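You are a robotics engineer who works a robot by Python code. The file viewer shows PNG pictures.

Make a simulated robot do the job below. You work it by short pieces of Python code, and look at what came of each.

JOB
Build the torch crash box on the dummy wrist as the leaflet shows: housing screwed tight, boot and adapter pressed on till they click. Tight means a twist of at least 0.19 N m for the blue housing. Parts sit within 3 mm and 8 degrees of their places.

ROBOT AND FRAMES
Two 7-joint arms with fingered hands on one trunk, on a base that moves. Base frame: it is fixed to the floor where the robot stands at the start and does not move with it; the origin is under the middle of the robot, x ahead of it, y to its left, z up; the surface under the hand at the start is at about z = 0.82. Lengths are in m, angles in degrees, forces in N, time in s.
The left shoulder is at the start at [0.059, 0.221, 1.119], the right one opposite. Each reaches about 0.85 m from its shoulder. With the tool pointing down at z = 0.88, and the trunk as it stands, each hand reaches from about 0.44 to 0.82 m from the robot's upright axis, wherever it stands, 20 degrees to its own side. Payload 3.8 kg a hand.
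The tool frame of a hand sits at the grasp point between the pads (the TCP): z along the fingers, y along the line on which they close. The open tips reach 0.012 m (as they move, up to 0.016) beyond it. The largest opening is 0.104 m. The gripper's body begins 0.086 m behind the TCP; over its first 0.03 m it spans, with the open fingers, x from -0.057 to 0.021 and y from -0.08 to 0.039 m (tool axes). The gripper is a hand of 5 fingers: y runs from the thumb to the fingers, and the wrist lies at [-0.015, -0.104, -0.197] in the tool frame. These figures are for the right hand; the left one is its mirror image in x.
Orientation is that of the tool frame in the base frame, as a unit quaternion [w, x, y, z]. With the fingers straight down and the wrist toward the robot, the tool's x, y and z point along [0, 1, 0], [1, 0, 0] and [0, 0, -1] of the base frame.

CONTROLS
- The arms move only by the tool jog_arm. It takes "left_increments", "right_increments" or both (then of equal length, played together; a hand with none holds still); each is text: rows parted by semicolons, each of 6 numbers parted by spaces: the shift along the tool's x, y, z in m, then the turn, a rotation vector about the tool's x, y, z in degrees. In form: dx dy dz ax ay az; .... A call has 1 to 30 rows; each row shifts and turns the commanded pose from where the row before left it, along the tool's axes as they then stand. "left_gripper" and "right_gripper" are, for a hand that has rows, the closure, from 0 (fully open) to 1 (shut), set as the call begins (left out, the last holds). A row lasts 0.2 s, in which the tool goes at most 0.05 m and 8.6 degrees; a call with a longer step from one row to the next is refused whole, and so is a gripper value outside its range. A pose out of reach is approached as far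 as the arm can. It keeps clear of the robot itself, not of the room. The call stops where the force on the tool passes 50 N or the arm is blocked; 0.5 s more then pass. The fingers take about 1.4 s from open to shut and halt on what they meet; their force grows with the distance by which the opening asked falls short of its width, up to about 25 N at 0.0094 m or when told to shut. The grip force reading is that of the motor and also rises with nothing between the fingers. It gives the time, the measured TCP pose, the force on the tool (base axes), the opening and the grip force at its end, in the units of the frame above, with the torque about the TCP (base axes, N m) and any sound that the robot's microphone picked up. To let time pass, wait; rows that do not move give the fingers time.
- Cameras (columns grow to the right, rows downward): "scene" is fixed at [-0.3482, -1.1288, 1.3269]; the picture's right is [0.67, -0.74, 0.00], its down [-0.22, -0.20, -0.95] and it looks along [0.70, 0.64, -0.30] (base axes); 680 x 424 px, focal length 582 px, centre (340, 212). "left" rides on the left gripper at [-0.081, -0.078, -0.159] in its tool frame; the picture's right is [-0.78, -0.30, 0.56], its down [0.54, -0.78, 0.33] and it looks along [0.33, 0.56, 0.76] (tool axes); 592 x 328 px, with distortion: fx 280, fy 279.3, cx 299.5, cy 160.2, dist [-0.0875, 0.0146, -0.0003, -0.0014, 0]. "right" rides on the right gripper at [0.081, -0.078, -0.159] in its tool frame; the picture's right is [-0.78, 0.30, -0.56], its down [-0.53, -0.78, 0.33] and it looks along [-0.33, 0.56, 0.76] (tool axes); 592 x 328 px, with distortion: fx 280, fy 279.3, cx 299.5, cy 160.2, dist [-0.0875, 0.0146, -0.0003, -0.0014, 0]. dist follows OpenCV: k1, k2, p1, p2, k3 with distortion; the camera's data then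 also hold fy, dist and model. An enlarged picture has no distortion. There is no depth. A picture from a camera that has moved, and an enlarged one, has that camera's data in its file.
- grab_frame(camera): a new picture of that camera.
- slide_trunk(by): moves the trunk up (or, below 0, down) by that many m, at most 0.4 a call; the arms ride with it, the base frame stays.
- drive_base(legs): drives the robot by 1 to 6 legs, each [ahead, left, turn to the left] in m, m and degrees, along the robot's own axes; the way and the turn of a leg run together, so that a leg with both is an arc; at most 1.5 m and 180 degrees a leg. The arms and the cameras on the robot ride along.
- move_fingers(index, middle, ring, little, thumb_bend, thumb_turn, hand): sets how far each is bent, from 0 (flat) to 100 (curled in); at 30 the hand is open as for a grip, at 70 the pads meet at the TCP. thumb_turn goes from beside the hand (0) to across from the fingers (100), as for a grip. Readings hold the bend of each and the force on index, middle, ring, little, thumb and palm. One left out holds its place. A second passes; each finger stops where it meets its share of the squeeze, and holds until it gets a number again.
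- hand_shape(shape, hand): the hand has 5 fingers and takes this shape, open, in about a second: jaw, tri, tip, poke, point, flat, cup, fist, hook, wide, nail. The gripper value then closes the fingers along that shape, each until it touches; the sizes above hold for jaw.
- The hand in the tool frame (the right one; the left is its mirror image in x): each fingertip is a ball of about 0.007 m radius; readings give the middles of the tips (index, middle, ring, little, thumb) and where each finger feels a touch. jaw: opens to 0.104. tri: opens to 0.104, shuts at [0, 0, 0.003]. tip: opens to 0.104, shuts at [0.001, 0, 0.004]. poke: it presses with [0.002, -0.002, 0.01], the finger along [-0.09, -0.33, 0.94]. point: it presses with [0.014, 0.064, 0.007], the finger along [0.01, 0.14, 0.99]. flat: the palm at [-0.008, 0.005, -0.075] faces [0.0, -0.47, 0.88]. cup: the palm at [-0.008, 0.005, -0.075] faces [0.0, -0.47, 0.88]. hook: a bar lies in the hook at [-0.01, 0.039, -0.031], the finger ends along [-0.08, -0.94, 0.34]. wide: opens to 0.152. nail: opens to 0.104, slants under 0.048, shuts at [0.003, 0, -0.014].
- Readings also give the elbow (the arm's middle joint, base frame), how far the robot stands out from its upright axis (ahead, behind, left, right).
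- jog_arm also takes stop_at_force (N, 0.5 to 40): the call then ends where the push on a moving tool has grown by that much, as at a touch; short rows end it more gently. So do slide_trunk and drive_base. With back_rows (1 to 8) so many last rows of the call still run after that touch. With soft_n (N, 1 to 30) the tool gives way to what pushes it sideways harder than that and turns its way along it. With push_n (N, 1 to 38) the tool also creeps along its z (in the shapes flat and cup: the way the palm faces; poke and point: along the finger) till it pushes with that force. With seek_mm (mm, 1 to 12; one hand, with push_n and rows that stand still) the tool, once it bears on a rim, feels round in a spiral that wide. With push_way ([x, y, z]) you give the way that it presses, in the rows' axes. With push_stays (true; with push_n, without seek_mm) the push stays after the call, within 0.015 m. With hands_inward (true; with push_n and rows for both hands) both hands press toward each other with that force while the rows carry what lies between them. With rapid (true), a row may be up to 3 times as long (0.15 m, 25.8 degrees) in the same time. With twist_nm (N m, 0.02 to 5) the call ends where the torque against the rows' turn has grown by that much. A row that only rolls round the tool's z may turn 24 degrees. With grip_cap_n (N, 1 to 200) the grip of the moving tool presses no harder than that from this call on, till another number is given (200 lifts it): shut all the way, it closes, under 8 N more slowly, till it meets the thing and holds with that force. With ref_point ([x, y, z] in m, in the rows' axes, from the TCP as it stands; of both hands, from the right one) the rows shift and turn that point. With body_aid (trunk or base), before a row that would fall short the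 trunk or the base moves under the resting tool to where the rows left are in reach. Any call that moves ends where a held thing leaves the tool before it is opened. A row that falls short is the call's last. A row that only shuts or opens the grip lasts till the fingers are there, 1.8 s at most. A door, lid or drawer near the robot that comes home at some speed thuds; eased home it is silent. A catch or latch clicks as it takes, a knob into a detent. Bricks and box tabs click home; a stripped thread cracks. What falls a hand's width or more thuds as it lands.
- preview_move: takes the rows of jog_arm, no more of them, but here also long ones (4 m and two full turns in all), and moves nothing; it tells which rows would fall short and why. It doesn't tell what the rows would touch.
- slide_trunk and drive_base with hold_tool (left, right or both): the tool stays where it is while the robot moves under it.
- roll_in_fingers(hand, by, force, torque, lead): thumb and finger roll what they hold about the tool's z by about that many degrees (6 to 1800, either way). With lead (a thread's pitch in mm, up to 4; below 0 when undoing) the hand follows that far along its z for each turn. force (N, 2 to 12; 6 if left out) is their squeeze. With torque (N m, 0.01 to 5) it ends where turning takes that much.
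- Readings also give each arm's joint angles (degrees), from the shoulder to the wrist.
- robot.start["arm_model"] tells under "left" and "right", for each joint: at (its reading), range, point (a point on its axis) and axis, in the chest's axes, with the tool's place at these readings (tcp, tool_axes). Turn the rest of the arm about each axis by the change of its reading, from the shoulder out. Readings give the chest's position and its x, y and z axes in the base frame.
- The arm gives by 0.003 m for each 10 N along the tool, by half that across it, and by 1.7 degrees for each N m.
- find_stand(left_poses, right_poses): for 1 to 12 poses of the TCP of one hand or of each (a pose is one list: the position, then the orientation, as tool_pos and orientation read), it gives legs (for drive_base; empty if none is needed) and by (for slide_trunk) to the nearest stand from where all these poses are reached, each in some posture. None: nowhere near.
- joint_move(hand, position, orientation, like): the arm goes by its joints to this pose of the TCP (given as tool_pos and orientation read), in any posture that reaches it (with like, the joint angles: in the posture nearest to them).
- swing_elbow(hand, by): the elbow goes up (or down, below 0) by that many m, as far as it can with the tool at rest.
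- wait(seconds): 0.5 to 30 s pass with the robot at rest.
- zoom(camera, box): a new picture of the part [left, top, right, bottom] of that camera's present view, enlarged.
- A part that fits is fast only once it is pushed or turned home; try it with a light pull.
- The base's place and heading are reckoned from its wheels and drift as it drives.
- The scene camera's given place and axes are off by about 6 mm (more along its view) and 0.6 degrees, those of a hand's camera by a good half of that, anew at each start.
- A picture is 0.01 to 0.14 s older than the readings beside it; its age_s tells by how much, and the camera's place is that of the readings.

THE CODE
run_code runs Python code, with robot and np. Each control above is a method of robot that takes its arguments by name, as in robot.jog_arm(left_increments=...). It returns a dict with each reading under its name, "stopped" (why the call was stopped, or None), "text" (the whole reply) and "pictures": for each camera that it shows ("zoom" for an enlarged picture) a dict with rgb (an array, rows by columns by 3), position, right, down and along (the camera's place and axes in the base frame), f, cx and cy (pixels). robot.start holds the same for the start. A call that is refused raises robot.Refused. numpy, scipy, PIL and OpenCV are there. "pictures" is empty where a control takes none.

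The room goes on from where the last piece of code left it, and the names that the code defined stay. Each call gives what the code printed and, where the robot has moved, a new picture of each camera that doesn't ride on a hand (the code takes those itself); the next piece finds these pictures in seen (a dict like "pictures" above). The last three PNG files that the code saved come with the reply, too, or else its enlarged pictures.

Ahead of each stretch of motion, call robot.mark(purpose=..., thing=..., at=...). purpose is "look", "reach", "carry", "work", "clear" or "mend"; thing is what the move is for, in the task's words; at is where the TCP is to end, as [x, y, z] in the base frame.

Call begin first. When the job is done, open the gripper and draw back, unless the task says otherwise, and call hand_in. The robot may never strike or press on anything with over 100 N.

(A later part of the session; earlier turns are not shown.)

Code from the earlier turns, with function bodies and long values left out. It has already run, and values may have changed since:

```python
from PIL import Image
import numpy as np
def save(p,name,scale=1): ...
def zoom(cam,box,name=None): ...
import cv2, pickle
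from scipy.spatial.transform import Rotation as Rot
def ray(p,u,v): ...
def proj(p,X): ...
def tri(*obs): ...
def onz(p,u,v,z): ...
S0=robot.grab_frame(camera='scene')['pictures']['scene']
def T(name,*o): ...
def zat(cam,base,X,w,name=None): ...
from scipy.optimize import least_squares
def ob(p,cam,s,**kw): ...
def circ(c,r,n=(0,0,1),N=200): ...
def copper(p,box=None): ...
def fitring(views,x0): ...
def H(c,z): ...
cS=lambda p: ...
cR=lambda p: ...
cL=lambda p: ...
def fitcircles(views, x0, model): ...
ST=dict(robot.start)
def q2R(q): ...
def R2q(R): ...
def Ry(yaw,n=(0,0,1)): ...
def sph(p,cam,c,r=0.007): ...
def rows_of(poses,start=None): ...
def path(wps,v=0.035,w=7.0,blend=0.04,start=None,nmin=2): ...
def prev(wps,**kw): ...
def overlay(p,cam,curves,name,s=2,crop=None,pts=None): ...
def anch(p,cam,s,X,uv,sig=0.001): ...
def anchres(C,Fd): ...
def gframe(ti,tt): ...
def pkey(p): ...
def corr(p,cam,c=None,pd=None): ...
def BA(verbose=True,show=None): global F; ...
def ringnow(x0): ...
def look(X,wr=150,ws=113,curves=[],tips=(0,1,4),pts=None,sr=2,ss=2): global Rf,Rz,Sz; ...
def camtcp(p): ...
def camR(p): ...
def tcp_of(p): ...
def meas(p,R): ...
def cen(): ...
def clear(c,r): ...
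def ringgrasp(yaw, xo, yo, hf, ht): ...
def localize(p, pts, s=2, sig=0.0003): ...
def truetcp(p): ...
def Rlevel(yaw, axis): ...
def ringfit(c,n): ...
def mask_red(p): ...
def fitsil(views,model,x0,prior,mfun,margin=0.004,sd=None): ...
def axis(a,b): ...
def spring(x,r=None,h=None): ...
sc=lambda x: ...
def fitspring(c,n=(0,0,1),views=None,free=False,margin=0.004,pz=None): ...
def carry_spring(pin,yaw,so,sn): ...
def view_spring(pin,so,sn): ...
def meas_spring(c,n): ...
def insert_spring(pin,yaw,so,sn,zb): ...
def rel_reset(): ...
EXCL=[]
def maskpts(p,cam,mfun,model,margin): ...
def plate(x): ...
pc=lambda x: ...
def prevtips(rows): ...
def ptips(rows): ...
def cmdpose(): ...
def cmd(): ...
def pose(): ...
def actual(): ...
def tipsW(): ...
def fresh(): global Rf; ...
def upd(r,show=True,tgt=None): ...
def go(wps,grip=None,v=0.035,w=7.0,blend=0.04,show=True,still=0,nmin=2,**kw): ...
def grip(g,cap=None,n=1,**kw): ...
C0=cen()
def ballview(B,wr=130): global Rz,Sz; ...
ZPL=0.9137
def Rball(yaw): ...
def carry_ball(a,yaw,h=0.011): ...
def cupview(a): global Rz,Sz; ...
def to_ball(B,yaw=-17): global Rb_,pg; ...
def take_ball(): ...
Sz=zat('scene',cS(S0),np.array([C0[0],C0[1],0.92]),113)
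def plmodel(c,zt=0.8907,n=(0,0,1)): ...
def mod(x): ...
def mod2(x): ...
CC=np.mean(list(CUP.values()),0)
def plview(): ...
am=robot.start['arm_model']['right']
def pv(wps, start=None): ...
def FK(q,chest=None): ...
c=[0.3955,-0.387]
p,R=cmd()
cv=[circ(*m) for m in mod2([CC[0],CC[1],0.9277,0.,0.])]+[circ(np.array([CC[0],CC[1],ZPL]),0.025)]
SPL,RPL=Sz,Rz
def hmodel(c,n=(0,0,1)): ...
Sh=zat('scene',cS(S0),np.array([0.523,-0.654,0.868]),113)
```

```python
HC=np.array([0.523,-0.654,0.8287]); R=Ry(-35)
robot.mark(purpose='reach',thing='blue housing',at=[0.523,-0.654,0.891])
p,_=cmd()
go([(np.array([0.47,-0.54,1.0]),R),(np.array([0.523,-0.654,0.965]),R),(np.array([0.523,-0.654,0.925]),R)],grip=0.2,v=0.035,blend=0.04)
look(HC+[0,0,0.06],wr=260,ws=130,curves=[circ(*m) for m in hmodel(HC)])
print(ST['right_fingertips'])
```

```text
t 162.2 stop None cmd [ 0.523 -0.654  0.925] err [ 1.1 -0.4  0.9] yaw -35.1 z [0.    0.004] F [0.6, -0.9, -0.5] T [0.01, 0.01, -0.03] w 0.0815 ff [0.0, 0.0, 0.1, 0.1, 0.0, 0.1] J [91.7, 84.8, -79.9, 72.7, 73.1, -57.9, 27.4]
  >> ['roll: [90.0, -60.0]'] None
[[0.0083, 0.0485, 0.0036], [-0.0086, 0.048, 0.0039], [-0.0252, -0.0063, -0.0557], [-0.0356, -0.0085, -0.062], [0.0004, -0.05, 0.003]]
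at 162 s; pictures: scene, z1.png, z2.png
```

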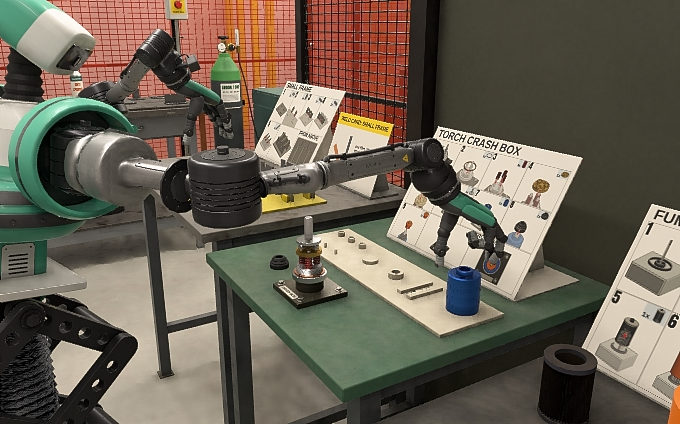

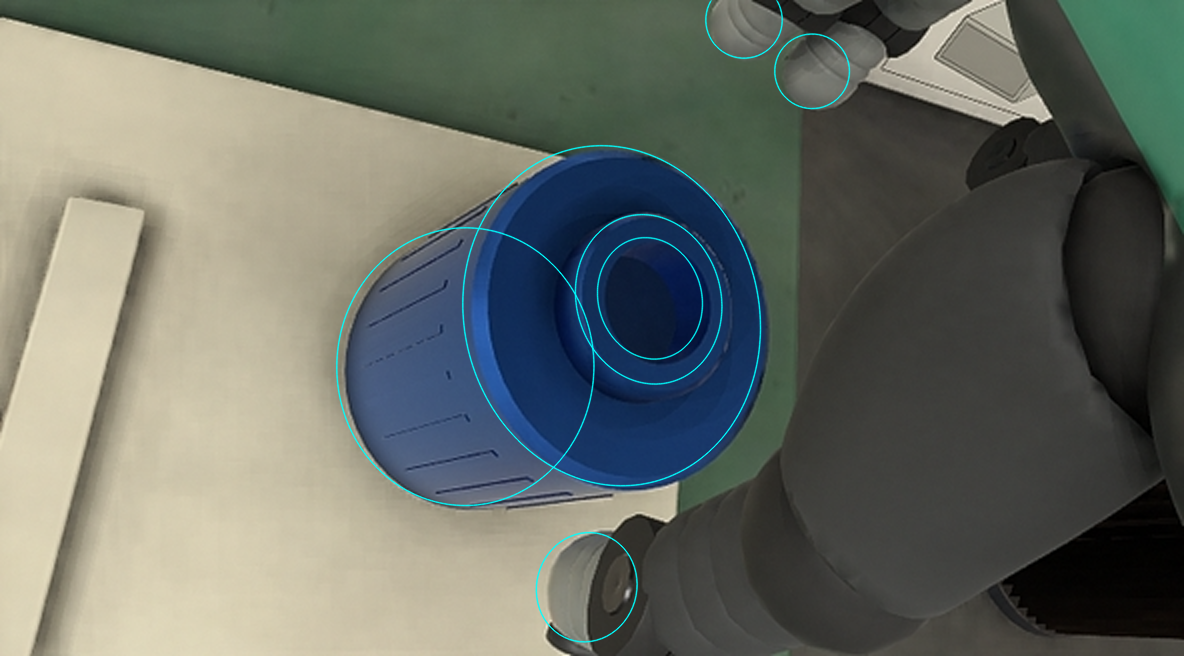

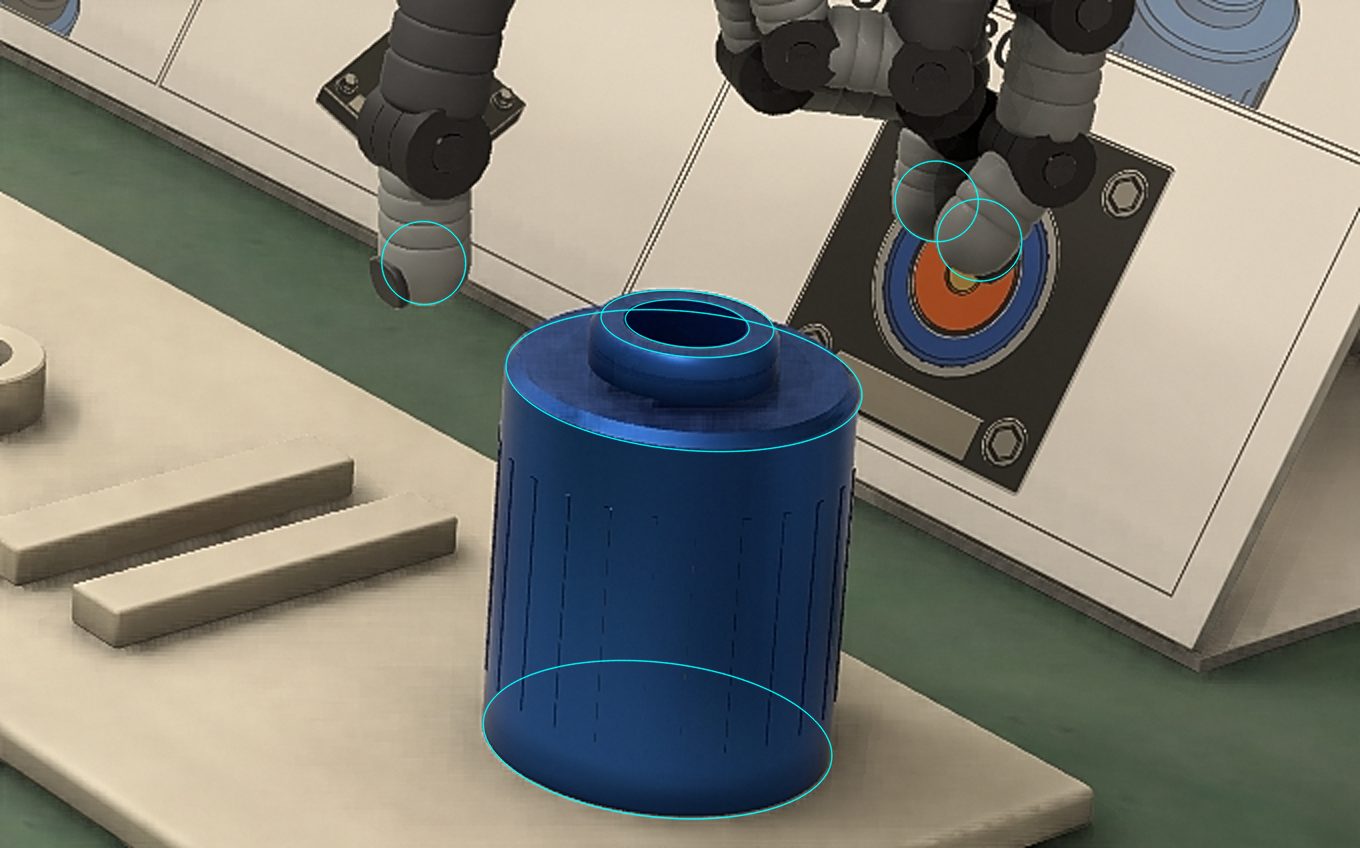

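```python
EXCL.clear()
def blue(p):
    a=cv2.GaussianBlur(p['rgb'].astype(np.float32),(0,0),0.8); r,g,b=a[...,0],a[...,1],a[...,2]
    return (b>r*1.25+6)&(b>g*1.08+2)
def hpts(c,n,r=0.030,h1=0.0685,hc=0.0788):
    n=np.array(n,float); n/=np.linalg.norm(n); c=np.array(c,float)
    L=[(0,r-0.0005),(0.0006,r),(0.013,r+0.0003),(0.056,r+0.0003),(h1,r),(h1+0.002,r-0.002),(hc-0.0015,0.016),(hc,0.0145)]
    return np.concatenate([circ(c+n*h,q,n,90) for h,q in L])
for nm,p_ in (('z1.png',Rz),('z2.png',Sz)):
    m=blue(p_); im=p_['rgb'].copy(); im[m]=(im[m]*0.5+np.array([120,0,0])).astype(np.uint8); Image.fromarray(cv2.resize(im,None,fx=2,fy=2)).save(nm)
x,e,nv=fitsil([(Rz,'right'),(Sz,'scene')],lambda x:hpts(x[:3],(0,0,1),x[3],x[4],x[5]),[0.523,-0.654,0.8287,0.030,0.0685,0.0788],[0.003,0.003,0.0005,0.001,0.002,0.002],blue,margin=0.003); print(x,e,nv)
```

```text
[ 0.5217 -0.6548  0.8295  0.0297  0.0694  0.0785] 0.2434880173144789 2
at 162 s; pictures: z1.png, z2.png
```

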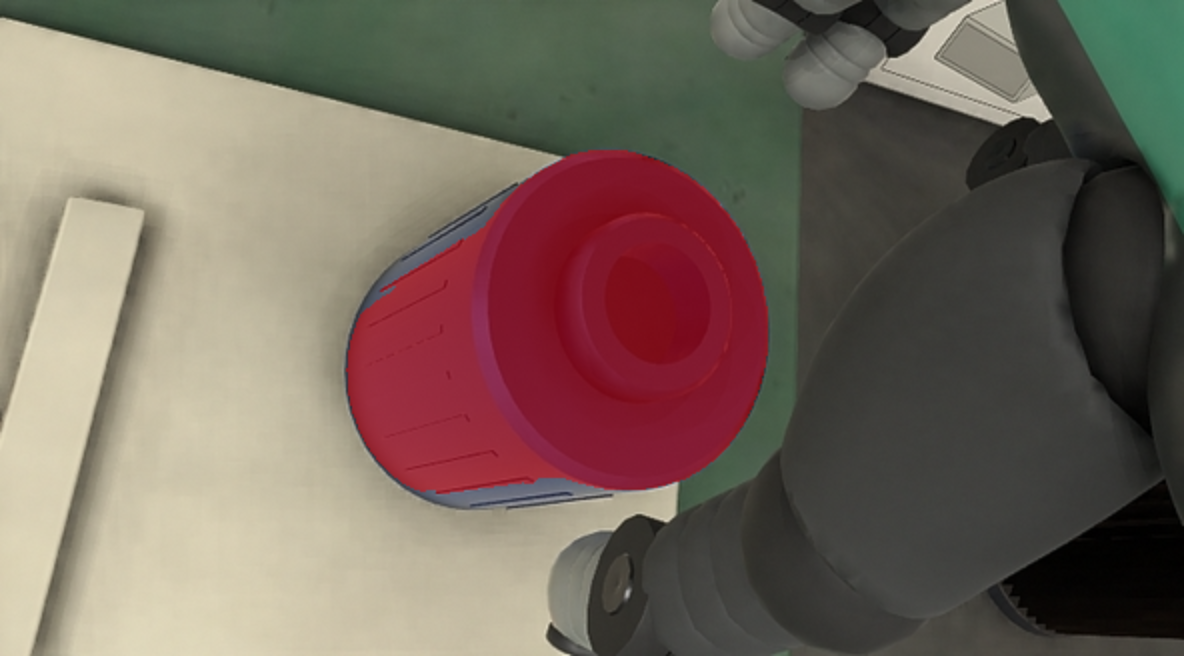

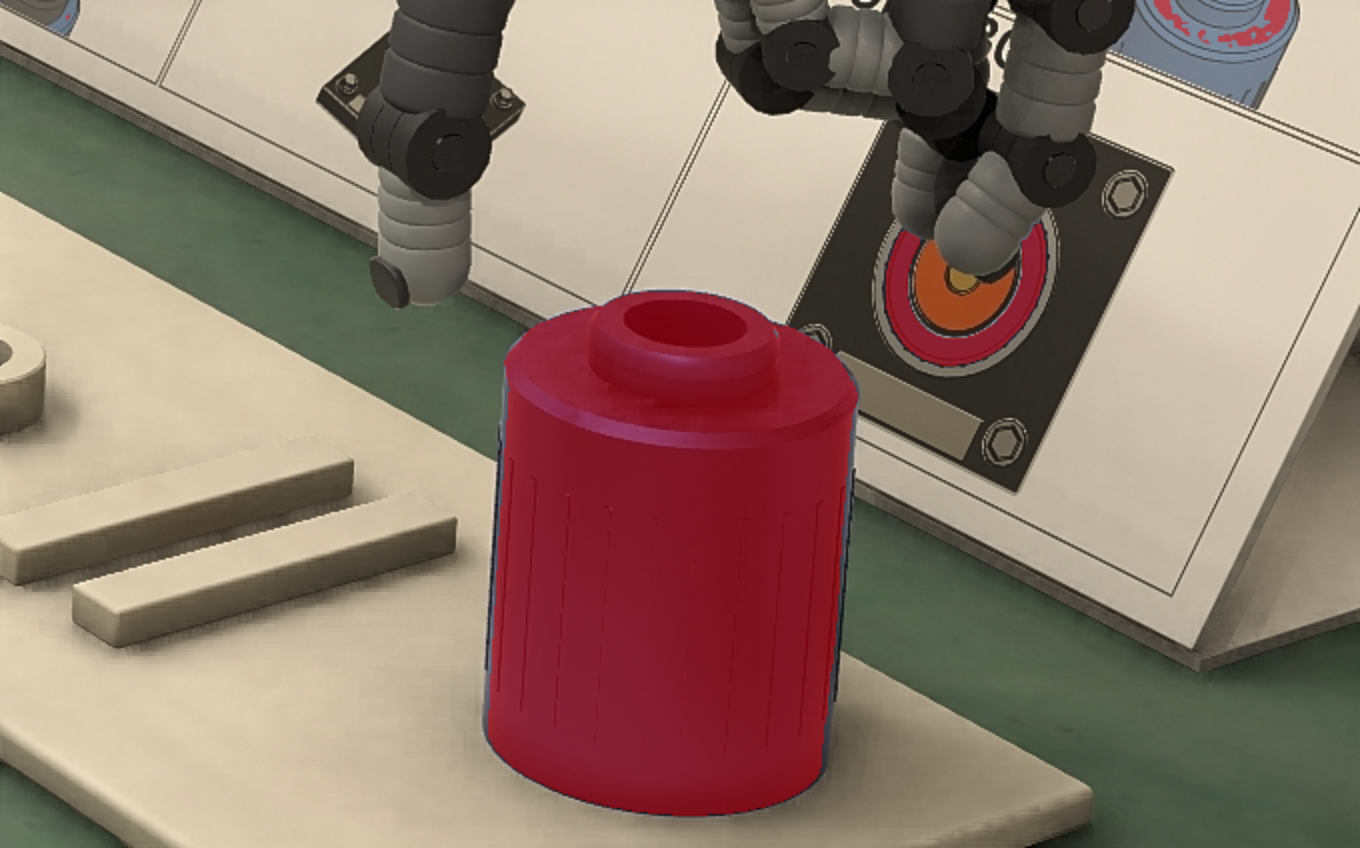

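```python
def blue(p):
    a=cv2.GaussianBlur(p['rgb'].astype(np.float32),(0,0),0.7); r,g,b=a[...,0],a[...,1],a[...,2]
    return (b>r*1.03+3)&(b>g*0.99+1)
x,e,nv=fitsil([(Rz,'right'),(Sz,'scene')],lambda x:hpts(x[:3],(0,0,1),x[3],x[4],x[5]),[0.522,-0.6545,0.8287,0.030,0.0690,0.0788],[0.003,0.003,0.0005,0.001,0.002,0.002],blue,margin=0.002); print(x,e,nv)
HC=x[:3].copy(); HD=x[3:].copy()
R=Ry(-35); go([(np.array([HC[0],HC[1],0.891]),R)],grip=0.28,v=0.009)
look(HC+[0,0,0.05],wr=280,ws=130,curves=[circ(*m) for m in hmodel(HC)])
p,Ra=actual(); print('in tool',Ra.T@(HC+[0,0,0.059]-p),ST['right_fingertips'])
```

```text
[ 0.5217 -0.6547  0.8293  0.0298  0.0698  0.079 ] 0.2597075195882968 2
t 163.8 stop None cmd [ 0.5217 -0.6547  0.891 ] err [ 2.2 -0.2  0.1] yaw -35.1 z [0.001 0.007] F [0.2, 0.2, 0.3] T [-0.03, 0.02, -0.03] w 0.0738 ff [0.0, 0.1, 0.0, 0.1, 0.1, 0.0] J [87.9, 84.8, -81.6, 72.3, 73.5, -52.6, 28.9]
  >> ['roll: [90.0, -60.0]'] None
in tool [-0.0011 -0.0019  0.0027] [[0.009, 0.0435, 0.0041], [-0.0077, 0.0435, 0.0042], [-0.0252, -0.0063, -0.0557], [-0.0378, -0.0077, -0.0613], [-0.0004, -0.0446, 0.0035]]
at 164 s; pictures: scene, z1.png, z2.png
```

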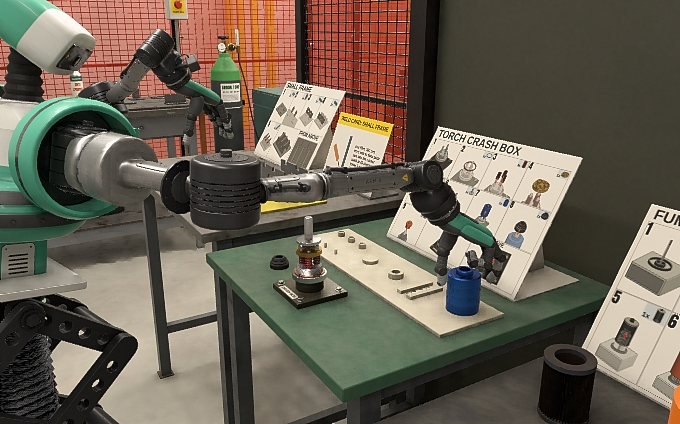

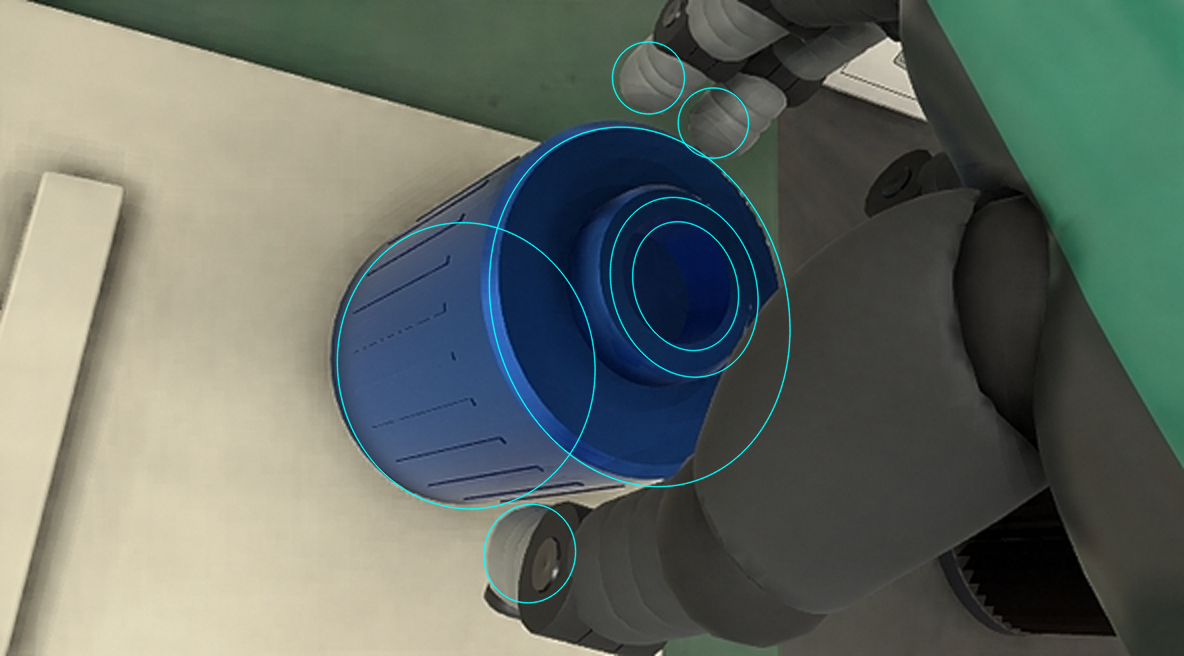

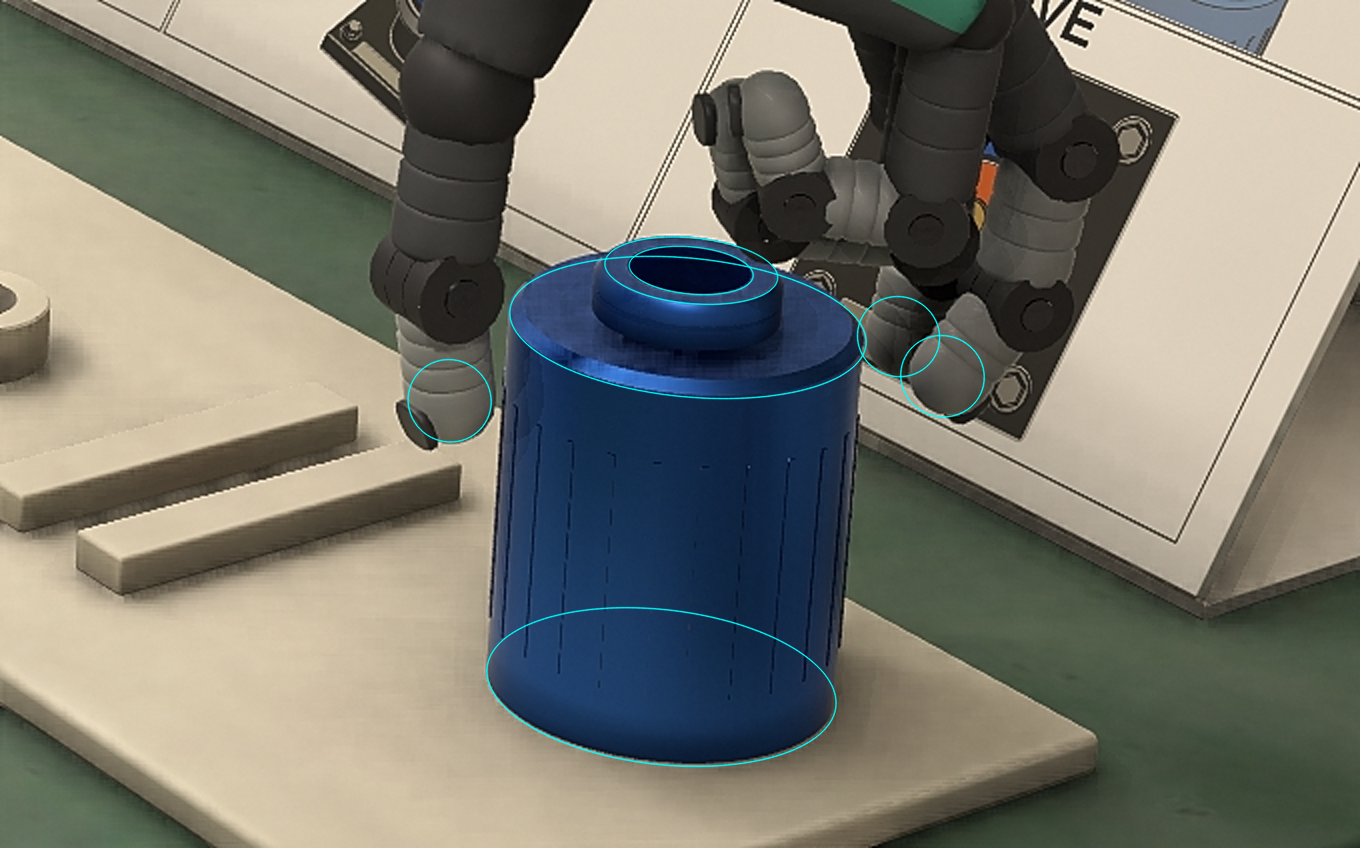

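```python
grip(1.0,cap=10)
ff=ST['right_finger forces']
if ff[4]>2 and ff[0]>0.7 and ff[1]>0.7:
    robot.mark(purpose='carry',thing='blue housing',at=[float(C0[0]),float(C0[1]),0.942])
    p,R=cmd(); go([(p+[0,0,0.025],R)],v=0.009)
    look(HC+[0,0,0.07],wr=280,ws=130,curves=[circ(*m) for m in hmodel(HC+[0,0,0.025])])
```

```text
t 165.2 stop None cmd [ 0.5217 -0.6547  0.891 ] err [ 1.1 -0.2  0.3] yaw -35.0 z [0.003 0.006] F [-0.3, -0.4, -0.3] T [0.01, 0.01, 0.0] w 0.054 ff [2.1, 2.3, 0.1, 0.1, 5.1, 0.0] J [87.8, 84.8, -81.6, 72.4, 73.5, -52.6, 28.9]
  >> ['roll: [90.0, -60.0]'] [[0.0088, 0.0289, 0.0037], [-0.0072, 0.0287, 0.0045], None, None, [0.0007, -0.0299, 0.0028]]
  tips [[0.0085, 0.0343, 0.0047], [-0.0093, 0.0331, 0.0041], [-0.0004, -0.0364, 0.0031]]
t 166.5 stop None cmd [ 0.5217 -0.6547  0.916 ] err [0.8 0.8 0.6] yaw -35.1 z [0.002 0.007] F [0.6, 0.2, -0.6] T [-0.01, 0.03, -0.04] w 0.0523 ff [4.9, 4.4, 0.1, 0.0, 9.4, 0.0] J [89.7, 85.1, -79.3, 73.1, 73.0, -56.5, 28.0]
  >> ['roll: [90.0, -60.0]'] [[0.0081, 0.029, 0.0043], [-0.007, 0.0276, 0.0042], None, None, [-0.0002, -0.0292, 0.003]]
at 167 s; pictures: scene, z1.png, z2.png
```

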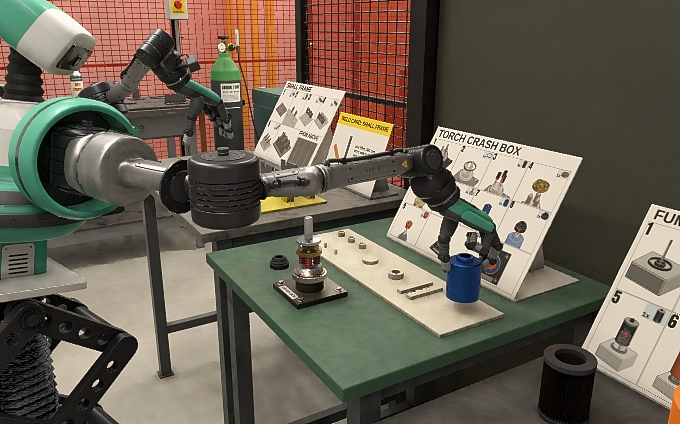

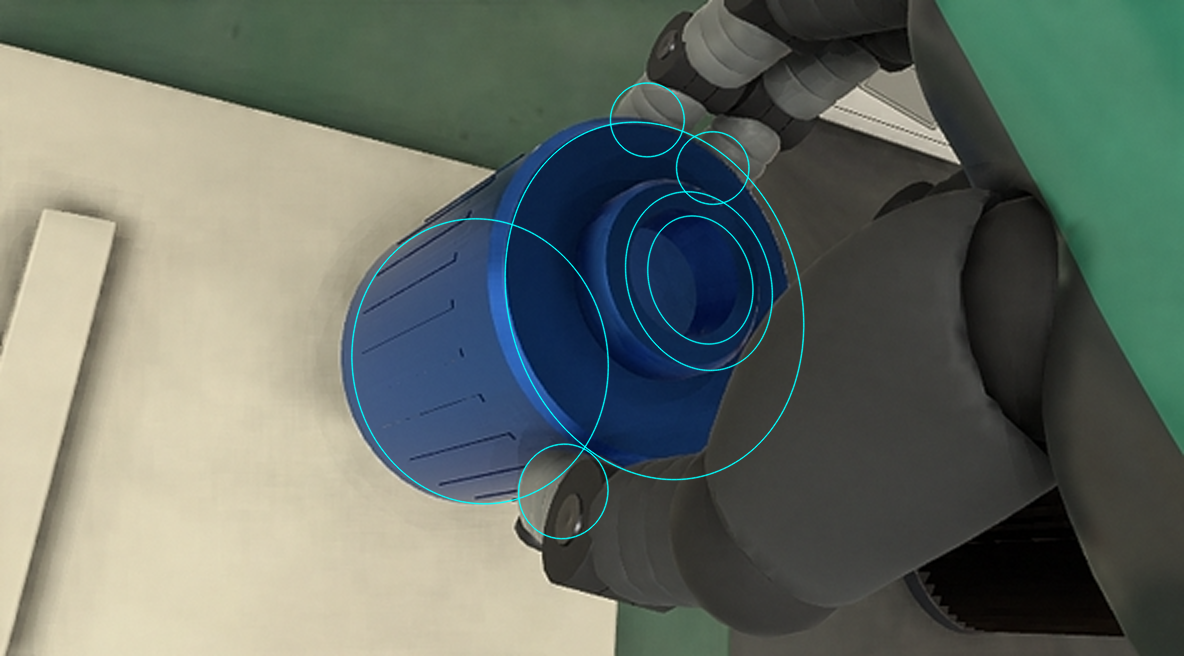

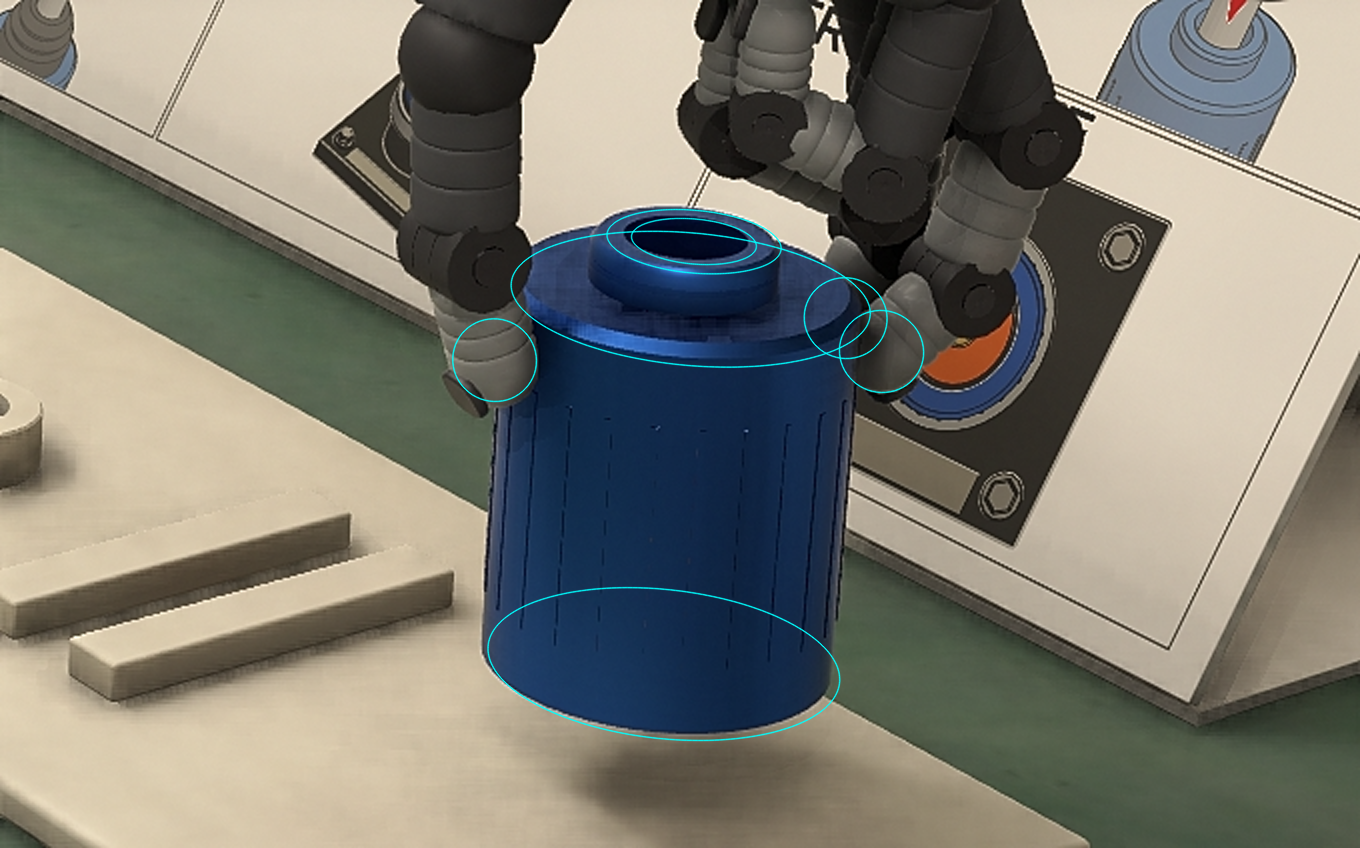

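```python
def hbody(c,n):
    n=np.array(n,float); n/=np.linalg.norm(n); c=np.array(c,float); r,h1,hc=0.0299,0.0695,0.079
    L=[(0,r-0.0004),(0.0005,r),(0.013,r+0.0003),(0.056,r+0.0003),(h1,r),(h1+0.002,r-0.002)]
    return np.concatenate([circ(c+n*h,q,n,120) for h,q in L])
def bnd(p,mfun):
    m=mfun(p).astype(np.uint8); m=cv2.morphologyEx(m,cv2.MORPH_CLOSE,np.ones((3,3),np.uint8))
    cs,_=cv2.findContours(m,cv2.RETR_EXTERNAL,cv2.CHAIN_APPROX_NONE); cs=[c[:,0,:] for c in cs if len(c)>120]
    P=np.concatenate(cs).astype(float)+0.5; H_,W_=m.shape
    return P[(P[:,0]>2)&(P[:,0]<W_-2)&(P[:,1]>2)&(P[:,1]<H_-2)]
from scipy.spatial import ConvexHull
def sdist(P,uv):
    E=ConvexHull(uv).equations; return (P@E[:,:2].T+E[:,2]).max(1)
def fitedge(views,model,x0,prior,mfun,gate=0.0025,fin=0.0004):
    x0=np.array(x0,float); x=x0.copy(); V=[(corr(p,cam),bnd(p,mfun)) for p,cam in views]
    for gt in (gate,gate*0.6,max(gate*0.35,fin),fin,fin):
        M=model(x); S=[]
        for q,P in V:
            k=np.linalg.norm(M.mean(0)-q['position'])/q['f']; dd=(sdist(P,proj(q,M))+0.5)*k; S.append((q,P[np.abs(dd)<gt],k))
        def res(x):
            M=model(x); return np.concatenate([(sdist(P,proj(q,M))+0.5)*k/0.0003/3 for q,P,k in S if len(P)]+[(x-x0)/np.array(prior)])
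        s=least_squares(res,x,x_scale=prior,loss='soft_l1',f_scale=0.3); x=s.x
    J=s.jac; sd=np.sqrt(np.diag(np.linalg.inv(J.T@J)))
    return x,[len(P) for _,P,_ in S],sd,S
def hfit(c0,n0=(0,0,1),draw=True,views=None):
    views=views or [(Rz,'right'),(Sz,'scene')]
    x,cnt,sd,S=fitedge(views,lambda x:hbody(x[:3],(x[3],x[4],1)),[c0[0],c0[1],c0[2],n0[0],n0[1]],[0.004,0.004,0.004,0.05,0.05],blue)
    n=np.array([x[3],x[4],1]); n/=np.linalg.norm(n)
    print('housing bottom',x[:3],'n',np.round(n,4),'tilt %.2f'%np.degrees(np.arccos(n[2])),cnt,'sd',np.round(sd,4))
    if draw:
        for (p,cam),(q,P,k),nm in zip(views,S,('z1.png','z2.png')):
            im=overlay(p,cam,[circ(x[:3]+n*h,r,n) for h,r in ((0,0.0299),(0.0695,0.0299),(0.079,0.0104),(0.079,0.0145))],None)
            for u,v in P[::2]: cv2.circle(im,(int(u*2),int(v*2)),1,(255,60,0),-1)
            Image.fromarray(im).save(nm)
    return x[:3],n
c,n=hfit(HC+[0,0,0.025])
a,Ra=tcp_of(Rz); ho=Ra.T@(c-a); hn=Ra.T@n; print(ho,hn)
```

```text
housing bottom [ 0.5219 -0.6526  0.8538] n [0.0183 0.0105 0.9998] tilt 1.21 [339, 380] sd [0.0002 0.0001 0.0001 0.0038 0.0031]
[-0.0006 -0.0013  0.0623] [ 0.0258  0.0065 -0.9996]
at 167 s; pictures: z1.png, z2.png
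```

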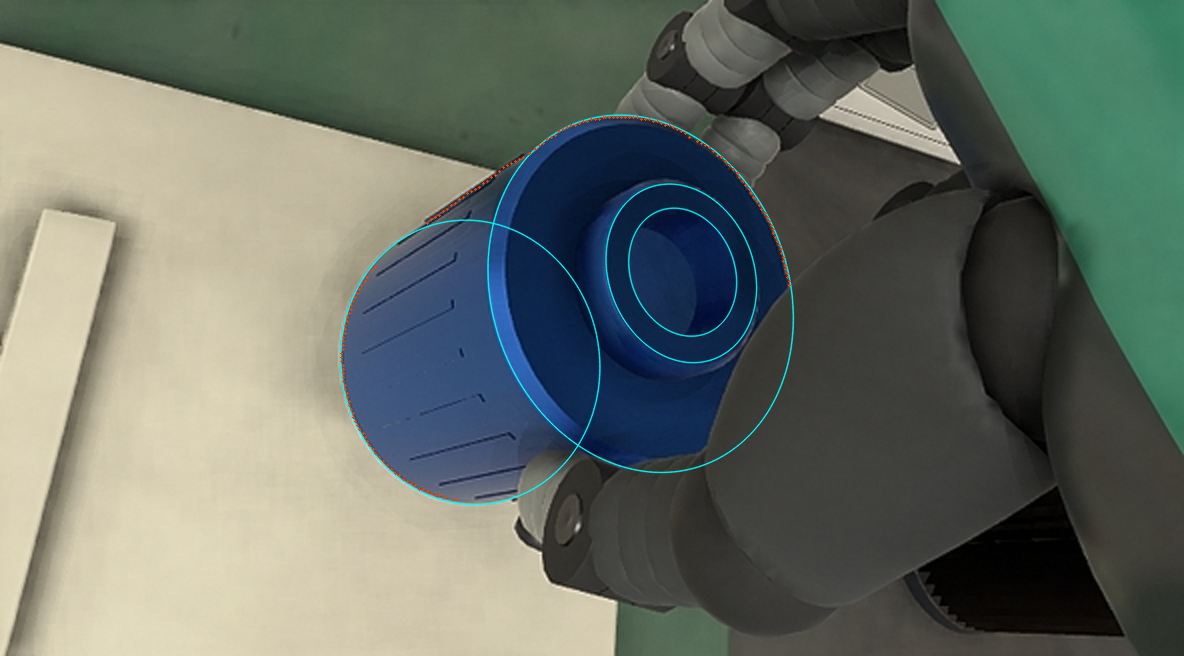

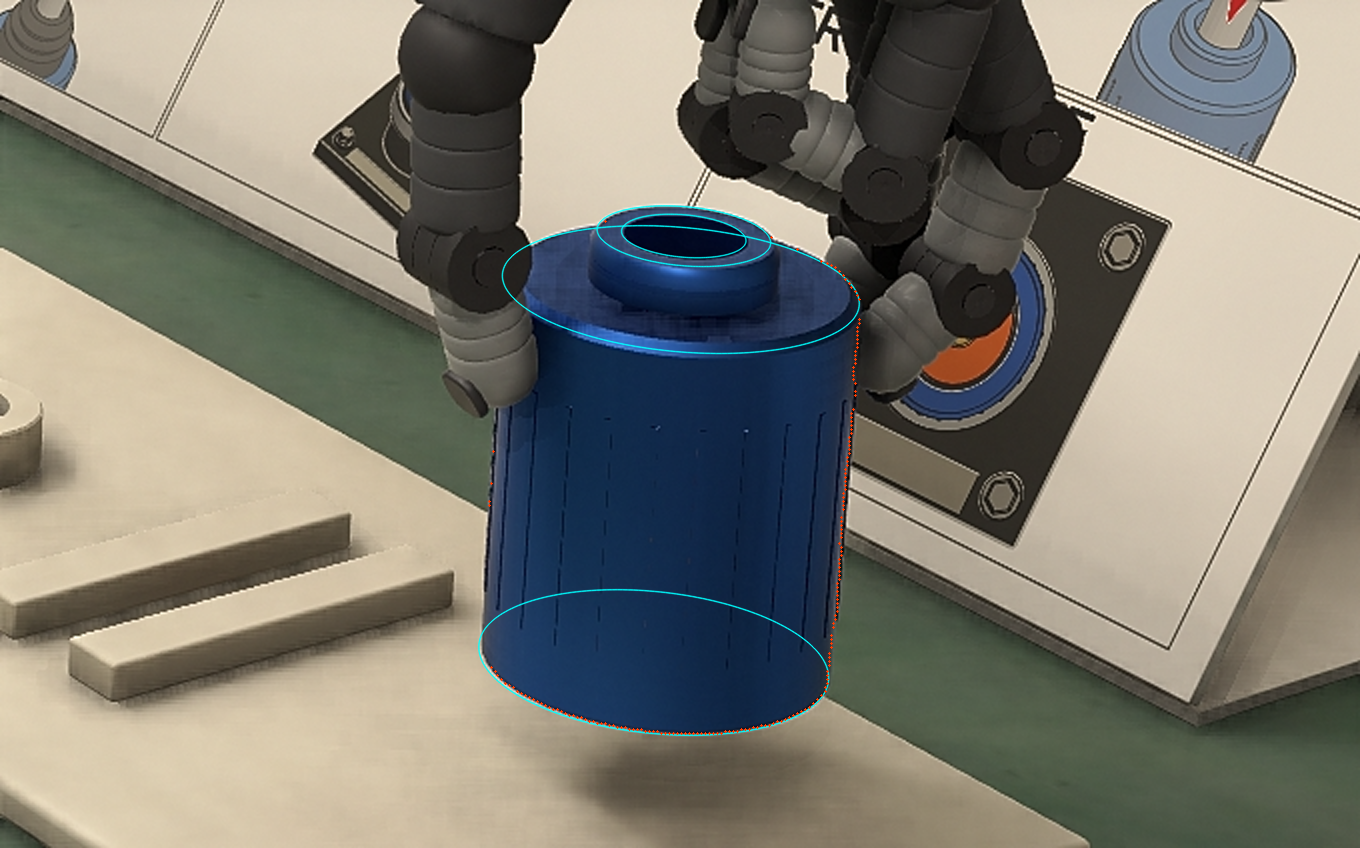

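```python
hn=np.array([0.02,0.006,-1.]); hn/=np.linalg.norm(hn)
AX=np.array([0.3956,-0.3869,0.])
Rp=Rlevel(0,hn); pp=AX+[0,0,0.945]-Rp@ho
p,R=cmd(); d=p-pp; d[2]=0; d/=np.linalg.norm(d)
top=np.array([pp[0],pp[1],1.064])
wps=[(p+[0,0,0.06]-d*0.01,R),(top+d*0.09,Rp),(top,Rp),(pp,Rp)]
r=prev(wps,v=0.024,blend=0.018)
if r['text'].startswith('every row'):
    go(wps,v=0.024,blend=0.018)
    def hview(wr=300,ws=140):
        a,Ra=actual(); c=a+Ra@ho; n=Ra@hn
        look(c+[0,0,0.012],wr=wr,ws=ws,curves=[circ(c+n*h,r,n) for h,r in ((0,0.0299),(0.0695,0.0299))]+[circ(AX+[0,0,0.933],0.024)],tips=(),pts=[F[k] for k in('boltF','boltL','boltN','labA','labB')]); return c,n
    c,n=hview(); print(c,n)
```

```text
20 every row is in reach
right fingertips at the last pose, as now bent (base frame): [[0.431, -0.378, 1.004], [0.43, -0.395, 1.003], [0.391, -0.414, 1.072], [0.391, -0.426, 1.076], [0.362, -0.387, 1.004]]
t 171.0 stop None cmd [ 0.3965 -0.3876  1.0073] err [ 1.   1.9 -0.7] yaw 0.1 z [0.01  0.022] F [-0.2, 0.2, -0.9] T [-0.03, 0.02, -0.02] w 0.0522 ff [4.9, 4.4, 0.1, 0.0, 9.3, 0.1] J [102.1, 109.9, -75.8, 132.2, 86.6, -67.8, 25.1]
  >> ['roll: [70.0, -130.0]'] [[0.0084, 0.029, 0.0044], [-0.0071, 0.0277, 0.0046], None, None, [0.0004, -0.0303, 0.0034]]
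[ 0.3968 -0.3849  0.9443] [-0.004  -0.0022  1.    ]
at 171 s; pictures: scene, z1.png, z2.png
```

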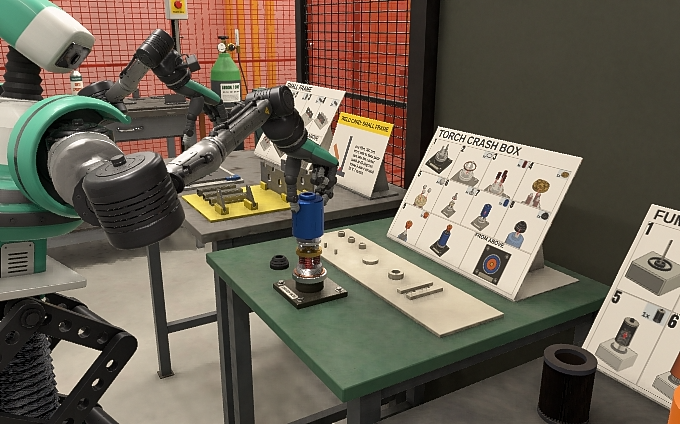

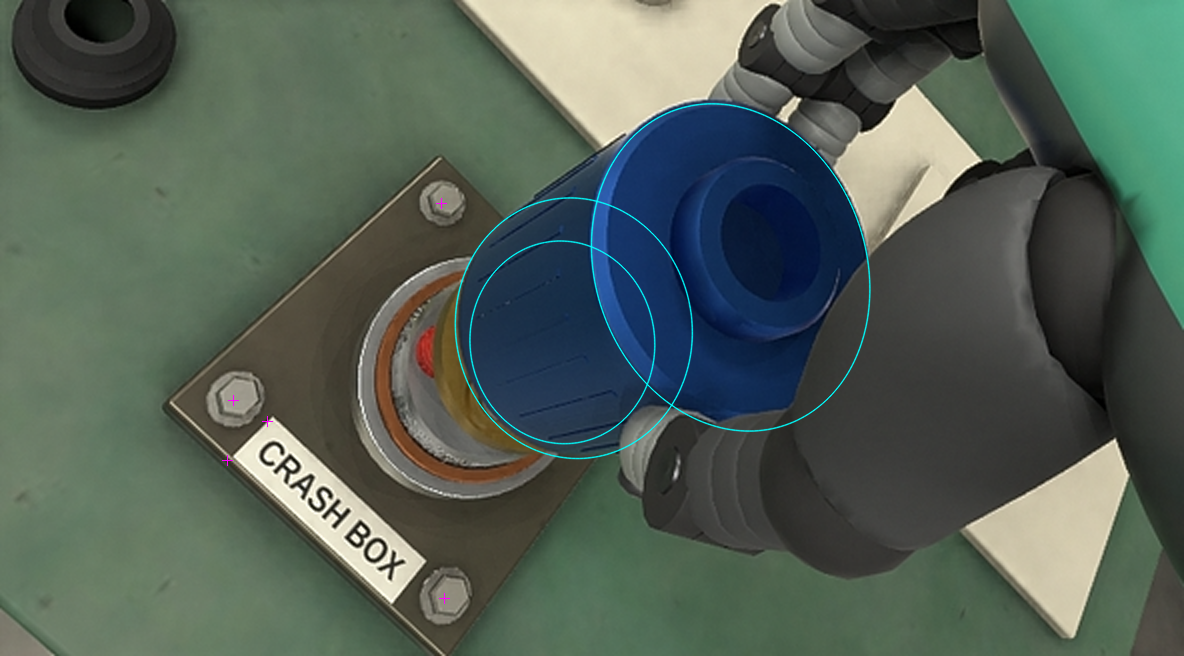

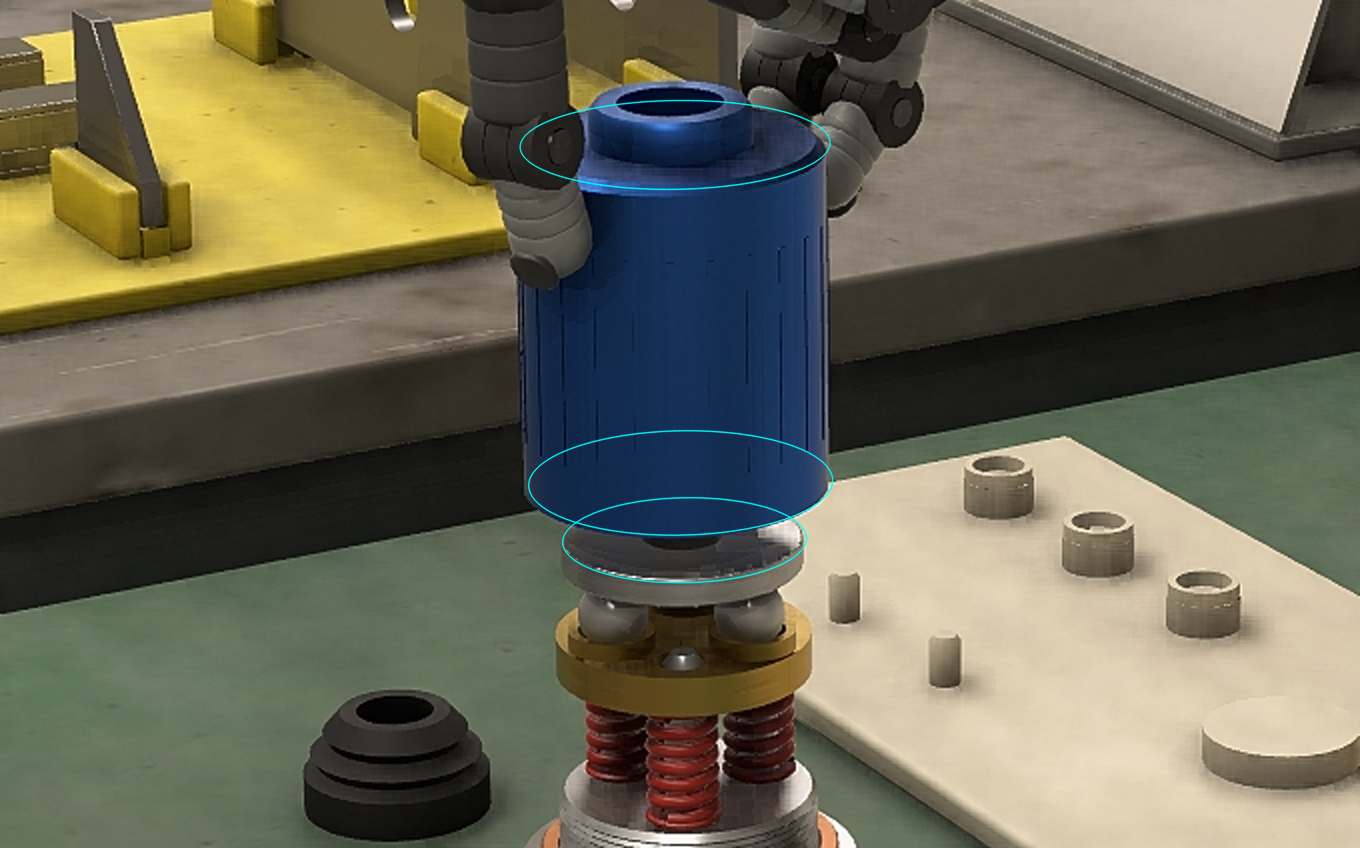

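```python
d=localize(Rz,{'boltF':(446,202),'boltL':(238,396),'boltN':(450,594),'labA':(273,417),'labB':(233,458)}); print(d)
c,n=hfit(c,n)
a,Ra=truetcp(Rz); print('true tcp',a,'cmd',cmd()[0],'ho',Ra.T@(c-a),'hn',Ra.T@n)
# stack centres from the earlier pair of pictures
d=localize(RPL,{'boltF':(241,149),'boltL':(121,595),'labA':(186,585)})
views=[(SPL,'scene',2,{0:[(634,171),(715,171),(674,157),(674,185)],1:[(528,437),(828,435),(678,485),(600,392),(765,392)],2:[(678,518),(560,496),(810,492)]}),
       (RPL,'right',2,{0:[(688,262),(722,215),(768,266),(735,308)],1:[(445,320),(468,405),(530,462),(595,475),(460,240),(510,192)]})]
x,rms=fitcircles(views,np.array([0.396,-0.386,0.928,0,0]),mod2); print('plunger',x,rms)
```

```text
[-0.0013  0.0006  0.0001  0.001   0.001  -0.0004]
housing bottom [ 0.3968 -0.3847  0.9429] n [-0.0122  0.0132  0.9998] tilt 1.03 [228, 355] sd [0.0001 0.0001 0.0001 0.0034 0.0035]
true tcp [ 0.3966 -0.3849  1.0079] cmd [ 0.3965 -0.3876  1.0073] ho [-0.0013 -0.0004  0.065 ] hn [ 0.0364 -0.0032 -0.9993]
plunger [ 0.3957 -0.3866  0.9281  0.0002 -0.    ] 0.2463117871802377
at 171 s; pictures: z1.png, z2.png
```

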